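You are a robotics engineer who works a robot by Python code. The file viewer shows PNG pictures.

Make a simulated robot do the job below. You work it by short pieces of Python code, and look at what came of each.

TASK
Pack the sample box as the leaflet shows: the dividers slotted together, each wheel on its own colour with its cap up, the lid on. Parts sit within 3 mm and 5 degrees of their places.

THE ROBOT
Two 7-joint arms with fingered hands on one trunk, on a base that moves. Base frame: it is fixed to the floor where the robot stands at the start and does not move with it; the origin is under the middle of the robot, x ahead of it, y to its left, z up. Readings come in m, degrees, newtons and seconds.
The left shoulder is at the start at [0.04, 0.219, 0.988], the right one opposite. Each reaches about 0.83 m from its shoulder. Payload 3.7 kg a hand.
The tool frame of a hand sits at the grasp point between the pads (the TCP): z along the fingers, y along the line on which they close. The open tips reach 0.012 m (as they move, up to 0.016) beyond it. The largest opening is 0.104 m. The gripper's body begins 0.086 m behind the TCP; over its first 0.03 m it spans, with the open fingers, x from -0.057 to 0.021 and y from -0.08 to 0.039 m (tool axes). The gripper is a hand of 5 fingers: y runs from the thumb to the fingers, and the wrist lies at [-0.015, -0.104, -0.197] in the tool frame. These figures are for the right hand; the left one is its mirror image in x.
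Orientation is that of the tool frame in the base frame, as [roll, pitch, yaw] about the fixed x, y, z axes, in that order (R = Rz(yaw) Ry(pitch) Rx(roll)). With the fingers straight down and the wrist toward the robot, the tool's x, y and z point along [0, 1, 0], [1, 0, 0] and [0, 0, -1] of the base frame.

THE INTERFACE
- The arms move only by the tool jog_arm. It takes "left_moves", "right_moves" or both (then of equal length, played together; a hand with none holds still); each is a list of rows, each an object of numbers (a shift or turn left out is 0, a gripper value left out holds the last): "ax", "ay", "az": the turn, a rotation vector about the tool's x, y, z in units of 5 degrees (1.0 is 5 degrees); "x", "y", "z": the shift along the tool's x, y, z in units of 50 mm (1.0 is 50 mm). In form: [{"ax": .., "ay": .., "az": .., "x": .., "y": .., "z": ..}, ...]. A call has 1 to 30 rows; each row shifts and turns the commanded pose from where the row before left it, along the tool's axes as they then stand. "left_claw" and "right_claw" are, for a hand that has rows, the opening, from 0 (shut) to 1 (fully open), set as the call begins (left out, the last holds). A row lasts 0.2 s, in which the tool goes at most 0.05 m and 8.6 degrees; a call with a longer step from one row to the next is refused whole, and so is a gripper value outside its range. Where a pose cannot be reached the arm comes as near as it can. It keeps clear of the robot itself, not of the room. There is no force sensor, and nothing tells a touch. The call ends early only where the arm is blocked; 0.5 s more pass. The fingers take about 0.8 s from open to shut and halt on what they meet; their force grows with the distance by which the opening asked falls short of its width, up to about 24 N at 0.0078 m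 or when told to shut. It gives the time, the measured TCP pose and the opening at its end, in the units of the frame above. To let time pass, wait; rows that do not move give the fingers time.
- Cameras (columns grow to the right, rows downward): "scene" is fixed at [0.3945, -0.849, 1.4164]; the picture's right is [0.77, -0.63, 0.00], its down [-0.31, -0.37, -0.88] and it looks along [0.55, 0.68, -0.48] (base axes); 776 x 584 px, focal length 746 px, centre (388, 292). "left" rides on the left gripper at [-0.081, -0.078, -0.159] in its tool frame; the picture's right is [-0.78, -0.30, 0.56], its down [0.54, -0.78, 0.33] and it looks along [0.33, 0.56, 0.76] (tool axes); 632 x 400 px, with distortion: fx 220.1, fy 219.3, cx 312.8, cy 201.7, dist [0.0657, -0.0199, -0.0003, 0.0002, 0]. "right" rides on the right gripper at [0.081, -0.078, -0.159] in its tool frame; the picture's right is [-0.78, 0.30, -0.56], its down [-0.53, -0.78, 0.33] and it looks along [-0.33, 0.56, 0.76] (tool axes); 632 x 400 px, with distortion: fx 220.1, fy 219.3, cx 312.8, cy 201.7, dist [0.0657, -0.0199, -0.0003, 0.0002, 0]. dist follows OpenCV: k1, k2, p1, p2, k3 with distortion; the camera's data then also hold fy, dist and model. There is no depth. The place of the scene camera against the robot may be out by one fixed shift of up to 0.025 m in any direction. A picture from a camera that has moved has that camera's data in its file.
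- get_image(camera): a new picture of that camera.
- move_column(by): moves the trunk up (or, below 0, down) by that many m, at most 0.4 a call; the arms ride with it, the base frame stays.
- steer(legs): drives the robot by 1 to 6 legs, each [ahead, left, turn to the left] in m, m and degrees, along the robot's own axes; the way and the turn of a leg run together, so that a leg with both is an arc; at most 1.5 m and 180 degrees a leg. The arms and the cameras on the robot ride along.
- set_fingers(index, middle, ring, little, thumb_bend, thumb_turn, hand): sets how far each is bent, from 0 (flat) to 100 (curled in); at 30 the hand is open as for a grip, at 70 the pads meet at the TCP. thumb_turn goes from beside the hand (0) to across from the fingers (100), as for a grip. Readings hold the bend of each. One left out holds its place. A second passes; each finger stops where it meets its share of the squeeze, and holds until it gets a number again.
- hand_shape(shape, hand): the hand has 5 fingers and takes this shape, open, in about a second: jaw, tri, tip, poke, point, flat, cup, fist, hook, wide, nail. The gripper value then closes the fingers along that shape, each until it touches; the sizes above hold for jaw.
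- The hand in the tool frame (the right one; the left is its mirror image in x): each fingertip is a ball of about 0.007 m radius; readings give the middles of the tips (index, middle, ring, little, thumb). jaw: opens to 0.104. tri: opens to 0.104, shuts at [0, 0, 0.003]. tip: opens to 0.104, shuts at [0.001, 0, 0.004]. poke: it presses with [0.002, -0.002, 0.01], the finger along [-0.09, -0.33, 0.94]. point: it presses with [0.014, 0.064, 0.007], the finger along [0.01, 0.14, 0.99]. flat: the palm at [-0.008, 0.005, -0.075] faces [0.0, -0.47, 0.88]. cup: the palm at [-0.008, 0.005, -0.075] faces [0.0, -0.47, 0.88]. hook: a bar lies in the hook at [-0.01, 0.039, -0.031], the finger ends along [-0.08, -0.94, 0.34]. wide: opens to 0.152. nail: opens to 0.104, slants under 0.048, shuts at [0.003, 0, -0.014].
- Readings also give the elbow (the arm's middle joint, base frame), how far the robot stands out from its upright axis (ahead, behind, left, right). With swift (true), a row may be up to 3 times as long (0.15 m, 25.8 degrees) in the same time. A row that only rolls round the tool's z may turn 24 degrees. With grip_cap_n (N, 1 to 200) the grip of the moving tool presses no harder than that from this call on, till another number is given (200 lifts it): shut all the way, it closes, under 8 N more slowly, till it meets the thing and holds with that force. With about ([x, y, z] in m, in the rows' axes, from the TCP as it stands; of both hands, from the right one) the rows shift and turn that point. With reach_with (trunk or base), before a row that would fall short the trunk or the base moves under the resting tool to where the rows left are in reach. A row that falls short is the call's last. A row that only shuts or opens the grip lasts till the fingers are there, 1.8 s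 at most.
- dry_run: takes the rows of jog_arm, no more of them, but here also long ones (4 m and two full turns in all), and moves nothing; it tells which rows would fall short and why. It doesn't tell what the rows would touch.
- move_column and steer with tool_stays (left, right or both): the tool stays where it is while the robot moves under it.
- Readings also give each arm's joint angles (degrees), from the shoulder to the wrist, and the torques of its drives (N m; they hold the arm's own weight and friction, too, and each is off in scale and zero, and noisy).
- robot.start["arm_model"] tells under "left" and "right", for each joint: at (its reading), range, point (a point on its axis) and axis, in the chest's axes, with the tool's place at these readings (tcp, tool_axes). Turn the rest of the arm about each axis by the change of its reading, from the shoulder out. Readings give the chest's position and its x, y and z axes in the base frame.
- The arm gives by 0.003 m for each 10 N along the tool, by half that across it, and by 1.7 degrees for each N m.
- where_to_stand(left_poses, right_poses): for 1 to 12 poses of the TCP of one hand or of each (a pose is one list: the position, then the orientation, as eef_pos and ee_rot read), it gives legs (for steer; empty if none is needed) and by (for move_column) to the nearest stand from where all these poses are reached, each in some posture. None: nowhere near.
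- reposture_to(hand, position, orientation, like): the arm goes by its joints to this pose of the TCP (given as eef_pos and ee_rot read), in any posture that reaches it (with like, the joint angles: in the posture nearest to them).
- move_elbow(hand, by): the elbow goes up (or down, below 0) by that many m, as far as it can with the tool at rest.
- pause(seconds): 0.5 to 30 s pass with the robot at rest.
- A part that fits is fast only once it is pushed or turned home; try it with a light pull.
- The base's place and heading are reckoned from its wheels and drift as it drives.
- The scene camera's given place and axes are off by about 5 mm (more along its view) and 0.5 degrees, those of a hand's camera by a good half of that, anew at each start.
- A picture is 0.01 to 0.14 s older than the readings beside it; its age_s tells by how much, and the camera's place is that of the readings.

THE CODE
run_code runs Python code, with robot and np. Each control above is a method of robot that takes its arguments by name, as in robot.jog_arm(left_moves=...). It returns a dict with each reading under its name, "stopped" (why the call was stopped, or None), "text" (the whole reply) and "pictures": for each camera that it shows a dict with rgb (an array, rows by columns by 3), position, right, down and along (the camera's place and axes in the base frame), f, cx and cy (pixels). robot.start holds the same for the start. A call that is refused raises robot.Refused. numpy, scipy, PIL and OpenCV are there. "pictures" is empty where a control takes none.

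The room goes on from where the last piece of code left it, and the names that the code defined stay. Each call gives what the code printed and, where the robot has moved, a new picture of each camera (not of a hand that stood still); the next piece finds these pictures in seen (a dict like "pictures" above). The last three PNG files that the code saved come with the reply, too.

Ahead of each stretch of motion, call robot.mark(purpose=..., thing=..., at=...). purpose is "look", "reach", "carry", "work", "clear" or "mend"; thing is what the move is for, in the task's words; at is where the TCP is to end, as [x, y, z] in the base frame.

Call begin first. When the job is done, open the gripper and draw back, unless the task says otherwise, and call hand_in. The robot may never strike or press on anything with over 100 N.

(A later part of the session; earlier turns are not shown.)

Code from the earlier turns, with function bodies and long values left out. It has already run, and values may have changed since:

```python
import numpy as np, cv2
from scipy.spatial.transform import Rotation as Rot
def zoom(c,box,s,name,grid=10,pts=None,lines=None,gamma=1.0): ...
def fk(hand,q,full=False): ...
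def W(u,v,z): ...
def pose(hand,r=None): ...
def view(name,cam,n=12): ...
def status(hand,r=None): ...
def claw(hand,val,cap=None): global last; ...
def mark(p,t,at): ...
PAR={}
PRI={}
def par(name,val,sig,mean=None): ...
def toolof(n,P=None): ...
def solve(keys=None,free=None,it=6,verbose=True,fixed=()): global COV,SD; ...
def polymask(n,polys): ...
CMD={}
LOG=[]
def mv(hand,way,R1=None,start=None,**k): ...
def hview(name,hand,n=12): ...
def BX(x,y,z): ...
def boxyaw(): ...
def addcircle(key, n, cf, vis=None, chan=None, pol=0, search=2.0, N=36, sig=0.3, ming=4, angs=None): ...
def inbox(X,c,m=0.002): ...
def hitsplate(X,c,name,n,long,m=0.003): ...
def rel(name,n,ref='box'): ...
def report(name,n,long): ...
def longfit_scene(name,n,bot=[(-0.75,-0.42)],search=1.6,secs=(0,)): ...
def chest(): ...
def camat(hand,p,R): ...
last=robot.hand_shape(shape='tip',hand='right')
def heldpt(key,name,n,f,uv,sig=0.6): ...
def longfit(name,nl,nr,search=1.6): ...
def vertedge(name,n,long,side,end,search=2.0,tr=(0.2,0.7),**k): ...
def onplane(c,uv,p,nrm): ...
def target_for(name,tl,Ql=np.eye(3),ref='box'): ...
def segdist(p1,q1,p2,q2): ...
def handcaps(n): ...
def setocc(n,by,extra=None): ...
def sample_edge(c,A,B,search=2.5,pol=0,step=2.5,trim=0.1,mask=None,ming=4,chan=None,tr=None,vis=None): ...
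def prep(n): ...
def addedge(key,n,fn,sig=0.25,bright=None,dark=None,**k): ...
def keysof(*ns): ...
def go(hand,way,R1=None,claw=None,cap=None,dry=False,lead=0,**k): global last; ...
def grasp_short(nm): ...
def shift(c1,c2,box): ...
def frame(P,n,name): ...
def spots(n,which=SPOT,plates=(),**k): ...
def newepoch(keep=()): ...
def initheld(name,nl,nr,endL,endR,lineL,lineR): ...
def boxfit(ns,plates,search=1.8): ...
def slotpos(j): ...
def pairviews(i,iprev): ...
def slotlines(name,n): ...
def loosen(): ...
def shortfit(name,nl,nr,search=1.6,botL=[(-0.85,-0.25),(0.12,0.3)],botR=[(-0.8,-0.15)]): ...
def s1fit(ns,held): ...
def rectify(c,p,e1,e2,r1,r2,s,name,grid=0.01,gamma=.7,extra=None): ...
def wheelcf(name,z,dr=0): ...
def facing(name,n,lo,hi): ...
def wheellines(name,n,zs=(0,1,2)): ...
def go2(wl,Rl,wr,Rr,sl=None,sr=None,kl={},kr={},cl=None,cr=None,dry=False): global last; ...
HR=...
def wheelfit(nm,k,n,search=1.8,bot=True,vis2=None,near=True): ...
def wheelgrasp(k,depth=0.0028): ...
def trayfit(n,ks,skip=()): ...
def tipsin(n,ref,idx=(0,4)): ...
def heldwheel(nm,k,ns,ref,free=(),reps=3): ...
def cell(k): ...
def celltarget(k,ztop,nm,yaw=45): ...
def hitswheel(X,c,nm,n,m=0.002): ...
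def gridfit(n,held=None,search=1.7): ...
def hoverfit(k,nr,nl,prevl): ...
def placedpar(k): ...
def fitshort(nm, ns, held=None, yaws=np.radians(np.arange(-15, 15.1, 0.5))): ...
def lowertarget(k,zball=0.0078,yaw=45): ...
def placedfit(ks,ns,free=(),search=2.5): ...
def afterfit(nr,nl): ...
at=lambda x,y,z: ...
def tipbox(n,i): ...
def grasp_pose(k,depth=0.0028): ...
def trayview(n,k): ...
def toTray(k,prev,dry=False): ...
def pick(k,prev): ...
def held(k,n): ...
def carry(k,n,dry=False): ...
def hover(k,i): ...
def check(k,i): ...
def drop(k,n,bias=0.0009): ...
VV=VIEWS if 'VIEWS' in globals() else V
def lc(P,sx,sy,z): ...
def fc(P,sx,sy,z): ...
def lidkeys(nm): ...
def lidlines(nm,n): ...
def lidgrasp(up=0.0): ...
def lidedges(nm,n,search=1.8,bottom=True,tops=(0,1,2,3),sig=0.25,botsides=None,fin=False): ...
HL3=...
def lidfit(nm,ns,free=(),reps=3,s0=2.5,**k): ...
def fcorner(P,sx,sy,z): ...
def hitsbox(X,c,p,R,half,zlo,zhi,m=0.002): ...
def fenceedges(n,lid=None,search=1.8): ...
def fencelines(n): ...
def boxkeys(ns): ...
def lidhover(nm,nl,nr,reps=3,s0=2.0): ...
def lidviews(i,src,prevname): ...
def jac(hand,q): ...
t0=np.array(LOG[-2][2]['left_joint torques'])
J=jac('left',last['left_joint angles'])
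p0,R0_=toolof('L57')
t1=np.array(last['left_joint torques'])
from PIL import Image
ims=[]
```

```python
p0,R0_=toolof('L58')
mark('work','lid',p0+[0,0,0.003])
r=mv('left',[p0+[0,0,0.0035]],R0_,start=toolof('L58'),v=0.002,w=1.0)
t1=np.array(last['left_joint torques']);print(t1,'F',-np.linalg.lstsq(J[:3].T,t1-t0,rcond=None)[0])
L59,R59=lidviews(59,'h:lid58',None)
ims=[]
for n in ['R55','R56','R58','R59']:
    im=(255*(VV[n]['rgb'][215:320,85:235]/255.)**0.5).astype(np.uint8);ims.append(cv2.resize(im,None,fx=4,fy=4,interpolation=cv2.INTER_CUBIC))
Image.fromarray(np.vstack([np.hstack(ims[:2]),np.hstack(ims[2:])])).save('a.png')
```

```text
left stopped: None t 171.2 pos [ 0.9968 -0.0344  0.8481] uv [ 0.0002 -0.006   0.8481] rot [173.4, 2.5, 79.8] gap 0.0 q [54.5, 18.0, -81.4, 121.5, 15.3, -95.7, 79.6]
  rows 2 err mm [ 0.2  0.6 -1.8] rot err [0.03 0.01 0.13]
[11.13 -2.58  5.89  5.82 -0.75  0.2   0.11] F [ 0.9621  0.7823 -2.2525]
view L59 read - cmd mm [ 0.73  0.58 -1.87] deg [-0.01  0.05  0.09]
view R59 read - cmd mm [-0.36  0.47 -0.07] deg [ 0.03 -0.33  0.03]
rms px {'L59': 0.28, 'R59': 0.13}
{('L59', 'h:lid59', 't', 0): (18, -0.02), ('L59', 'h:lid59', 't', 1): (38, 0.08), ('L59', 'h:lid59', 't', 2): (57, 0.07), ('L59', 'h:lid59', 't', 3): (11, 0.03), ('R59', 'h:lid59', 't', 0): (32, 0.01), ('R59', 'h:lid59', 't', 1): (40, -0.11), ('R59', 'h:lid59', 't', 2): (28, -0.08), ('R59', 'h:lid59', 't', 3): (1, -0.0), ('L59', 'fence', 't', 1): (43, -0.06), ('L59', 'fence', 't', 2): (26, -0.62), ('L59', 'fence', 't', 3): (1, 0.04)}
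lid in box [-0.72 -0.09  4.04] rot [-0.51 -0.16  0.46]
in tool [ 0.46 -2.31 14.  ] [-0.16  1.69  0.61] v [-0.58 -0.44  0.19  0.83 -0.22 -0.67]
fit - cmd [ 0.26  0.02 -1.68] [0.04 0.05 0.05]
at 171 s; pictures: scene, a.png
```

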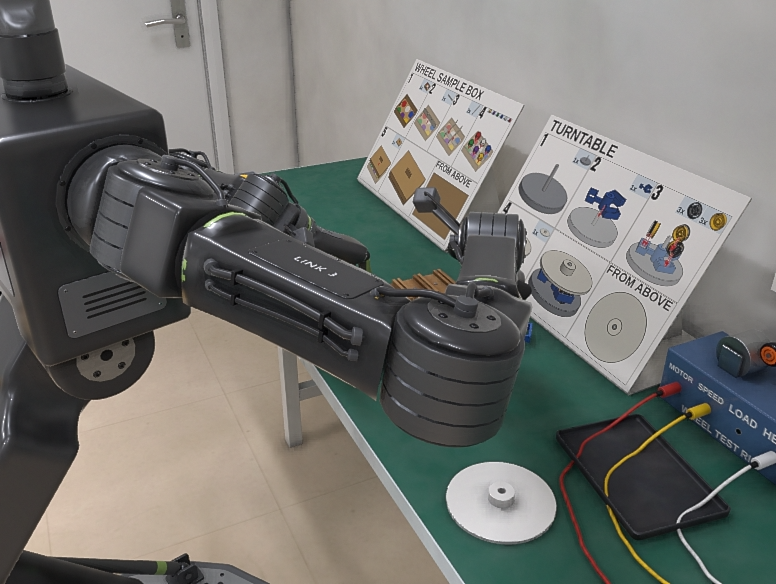

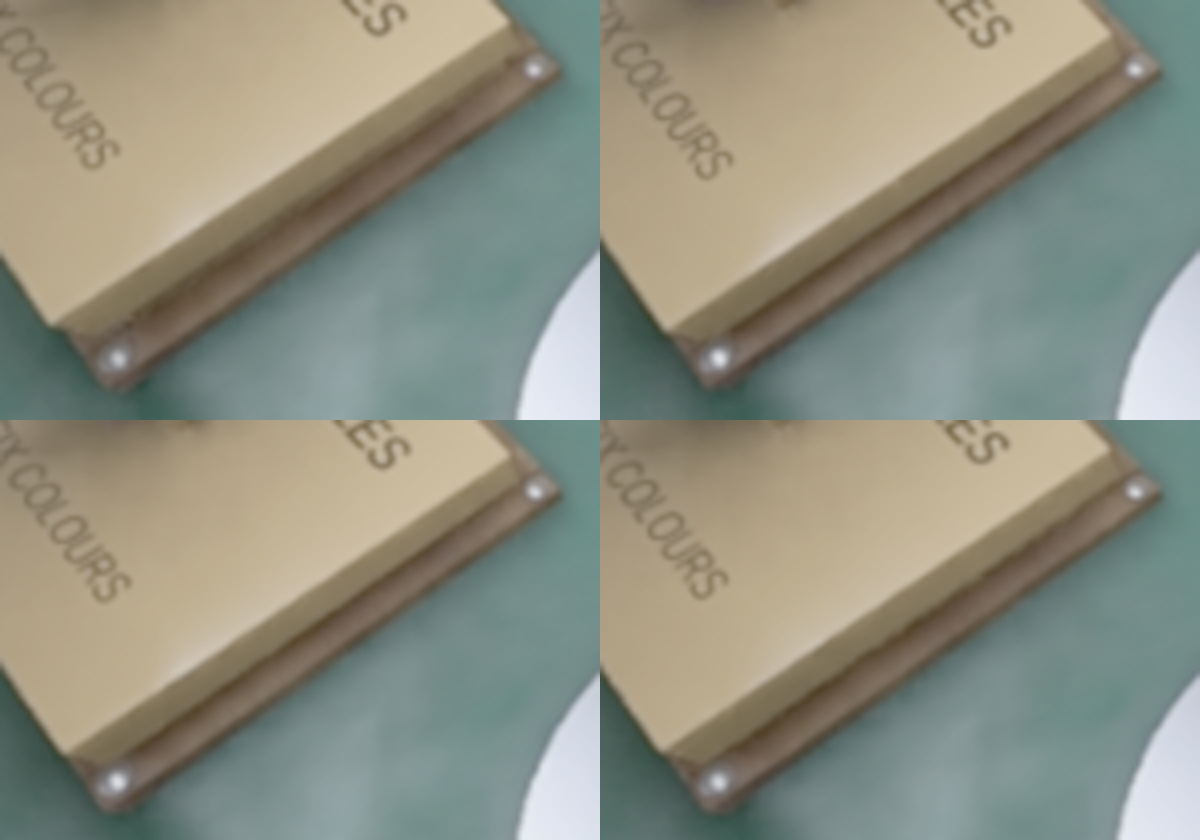

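```python
p0,R0_=toolof('L59')
d=R0_.T@np.array([0,0,-1.0])/0.05
steps=[0.002,0.003,0.003,0.0025,0.0015,0.0,-0.002,-0.0035,-0.0023]
rows=[dict(x=float(d[0]*s),y=float(d[1]*s),z=float(d[2]*s)) for s in steps]
mark('work','lid',p0-[0,0,0.002])
last=robot.jog_arm(left_moves=rows);status('left')
t1=np.array(last['left_joint torques']);print(t1,'F',-np.linalg.lstsq(J[:3].T,t1-t0,rcond=None)[0])
CMD['left']=(p0-[0,0,0.002],R0_)
L60,R60=lidviews(60,'h:lid58',None)
if rel('h:lid60','L60')[0][2]<0.0035:
    mark('clear','lid',p0-[0,0,0.002])
    r=claw('left',0.17)
```

```text
left stopped: None t 173.3 pos [ 0.9974 -0.0352  0.8464] uv [ 0.0009 -0.0067  0.8464] rot [173.4, 2.6, 79.6] gap 0.0 q [54.1, 18.2, -81.3, 121.3, 15.0, -95.2, 79.4]
[ 9.32 -2.1   4.47  5.39 -0.47 -0.03  0.09] F [1.9588 0.5393 1.5523]
view L60 read - cmd mm [1.38 0.22 0.22] deg [-0.16 -0.03 -0.16]
view R60 read - cmd mm [-0.38  0.31 -0.12] deg [ 0.03 -0.33  0.03]
rms px {'L60': 0.25, 'R60': 0.1}
{('L60', 'h:lid60', 't', 0): (18, -0.0), ('L60', 'h:lid60', 't', 1): (37, 0.06), ('L60', 'h:lid60', 't', 2): (57, 0.08), ('L60', 'h:lid60', 't', 3): (11, 0.05), ('R60', 'h:lid60', 't', 0): (32, 0.02), ('R60', 'h:lid60', 't', 1): (40, -0.07), ('R60', 'h:lid60', 't', 2): (28, -0.07), ('R60', 'h:lid60', 't', 3): (1, -0.1), ('L60', 'fence', 't', 1): (43, -0.06), ('L60', 'fence', 't', 2): (23, -0.55), ('L60', 'fence', 't', 3): (1, -0.12)}
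lid in box [-0.17 -0.01  2.37] rot [0.15 0.08 0.54]
in tool [ 0.5  -2.2  13.66] [0.09 2.53 0.45] v [-0.92  0.03 -0.23  0.12 -0.5  -0.28]
fit - cmd [ 0.47  0.04 -0.02] [-0.14 -0.06 -0.17]
left stopped: None t 174.6 pos [ 0.9973 -0.0349  0.8467] uv [ 0.0008 -0.0064  0.8467] rot [173.5, 2.7, 79.7] gap 0.0227 q [54.1, 18.1, -81.2, 121.3, 15.1, -95.3, 79.4]
  tips [[-0.009, 0.0161, 0.0041], [0.0096, 0.0161, 0.0042], [0.0247, -0.0069, -0.0567], [0.0353, -0.0076, -0.063], [0.0, -0.0199, 0.0021]] [63.0, 63.0, 96.0, 97.0, 59.0, 100.0]
at 175 s; pictures: scene, left
```

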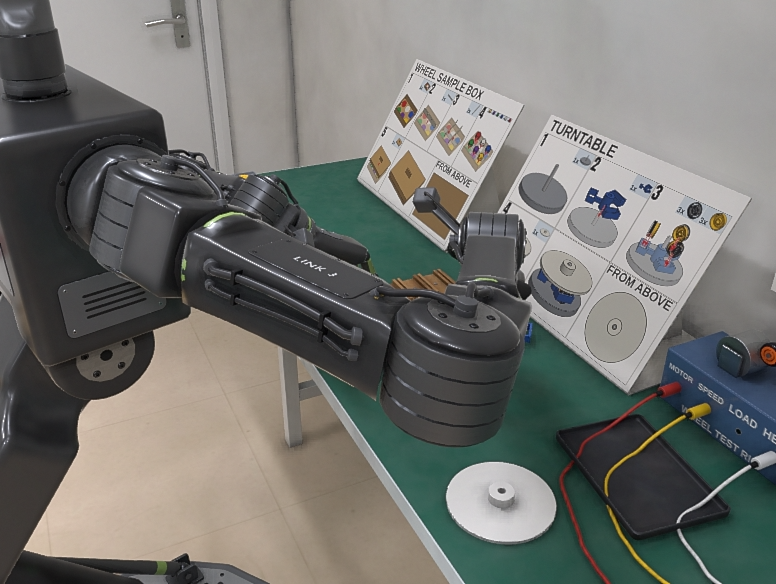

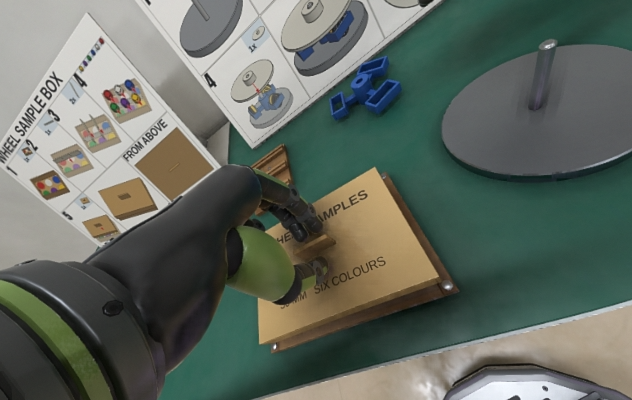

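```python
p0,R0_=pose('left')
pe=W(0.0,0.13,0.97)
mv('left',[p0+[0,0,0.07],pe],R0_,start=(p0,R0_),v=0.035,rad=0.04,dry=True)
mark('clear','lid',pe)
r=mv('left',[p0+[0,0,0.07],pe],R0_,start=(p0,R0_),v=0.035,rad=0.04)
L61=hview('L61','left');R61=hview('R61','right');S61=view('S61','scene')
q,Q=frame(PAR,'L60','h:lid60')
par('lidf',list(q)+[0,0,PAR['box'][5]],[.003,.003,.003,.05,.05,.05])
polymask('L61',[HL3]);polymask('R61',[HR]);setocc('R61',['R61','L61']);setocc('L61',['L61'])
for n in('L61','R61'): toolof(n);PRI['v_'+n]=(np.zeros(6),np.array([.001]*3+[.002]*3))
for rep in range(3):
    for n in('L61','R61'):
        lidedges('lidf',n,2.5 if rep==0 else 1.5,bottom=False);fenceedges(n,'lidf',2.3 if rep==0 else 1.5)
    solve([k for k in lidkeys('lidf')+lidkeys('fence') if k[1] in('L61','R61')],free=['lidf','v_L61','v_R61'],verbose=rep==2)
t_,Q=rel('lidf','R61');print('lid in box',np.round(t_*1000,2),'rot',np.round(np.degrees(Rot.from_matrix(Q).as_rotvec()),2))
zoom(R61,(5,110,235,320),4,'a.png',gamma=0.8)
a0=VV['S0']['rgb'];Image.fromarray(a0).save('b.png')
```

```text
9 every row is in reach
left fingertips at the last pose, as now bent (base frame): [[1.042, 0.086, 0.967], [1.045, 0.104, 0.966], [1.019, 0.128, 1.023], [1.02, 0.139, 1.028], [1.008, 0.102, 0.964]]
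left stopped: None t 176.8 pos [1.0292 0.0977 0.9679] uv [0.002  0.13   0.9679] rot [173.5, 2.6, 79.6] gap 0.018 q [62.6, 40.8, -58.7, 133.8, 41.8, -95.0, 65.8]
  rows 9 err mm [ 2.  -0.  -2.1] rot err [ 0.1  0.  -0.1]
view L61 read - cmd mm [ 1.51  0.49 -1.04] deg [ 0.08  0.02 -0.07]
view R61 read - cmd mm [-0.49  0.56 -0.13] deg [ 0.02 -0.33  0.07]
rms px {'L61': 0.24, 'R61': 0.13}
lid in box [-1.04 -0.02  2.49] rot [0.07 0.05 0.2 ]
at 177 s; pictures: scene, left, a.png, b.png
```

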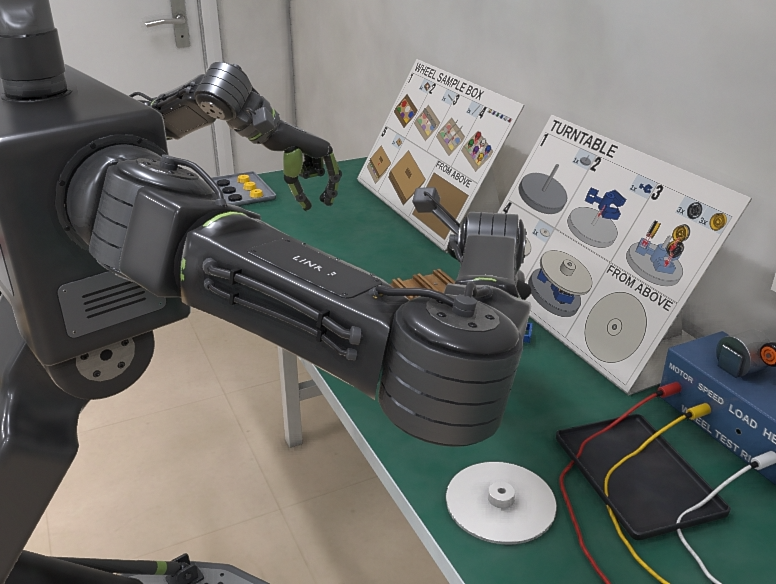

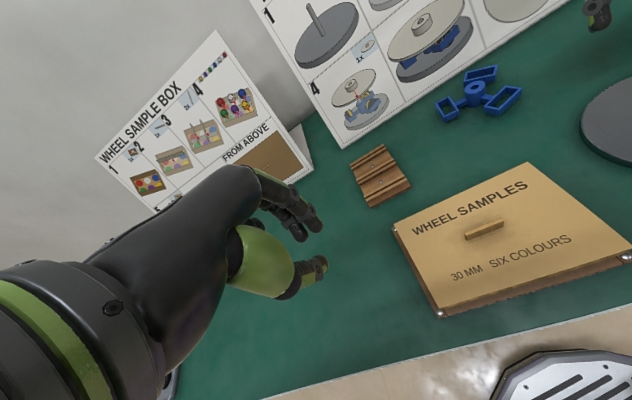

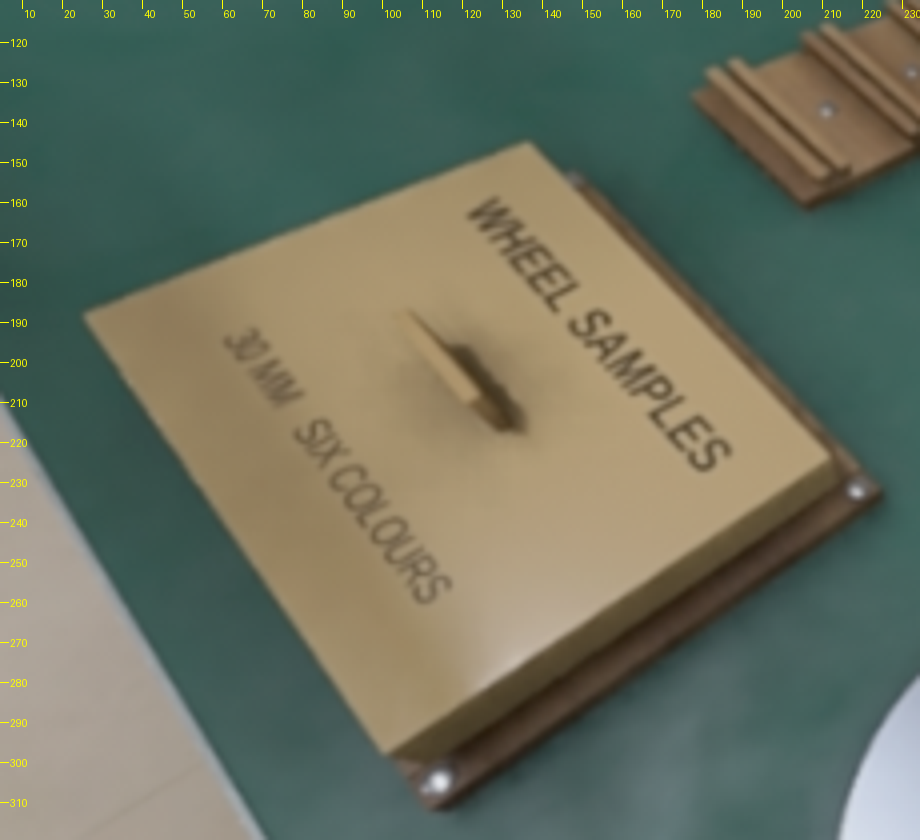

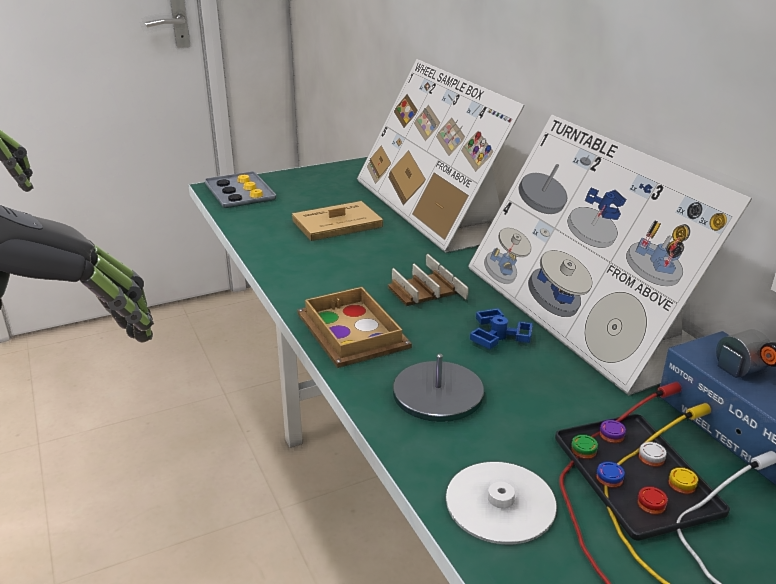

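Request:
hand_in()

```text
Handed in.
```

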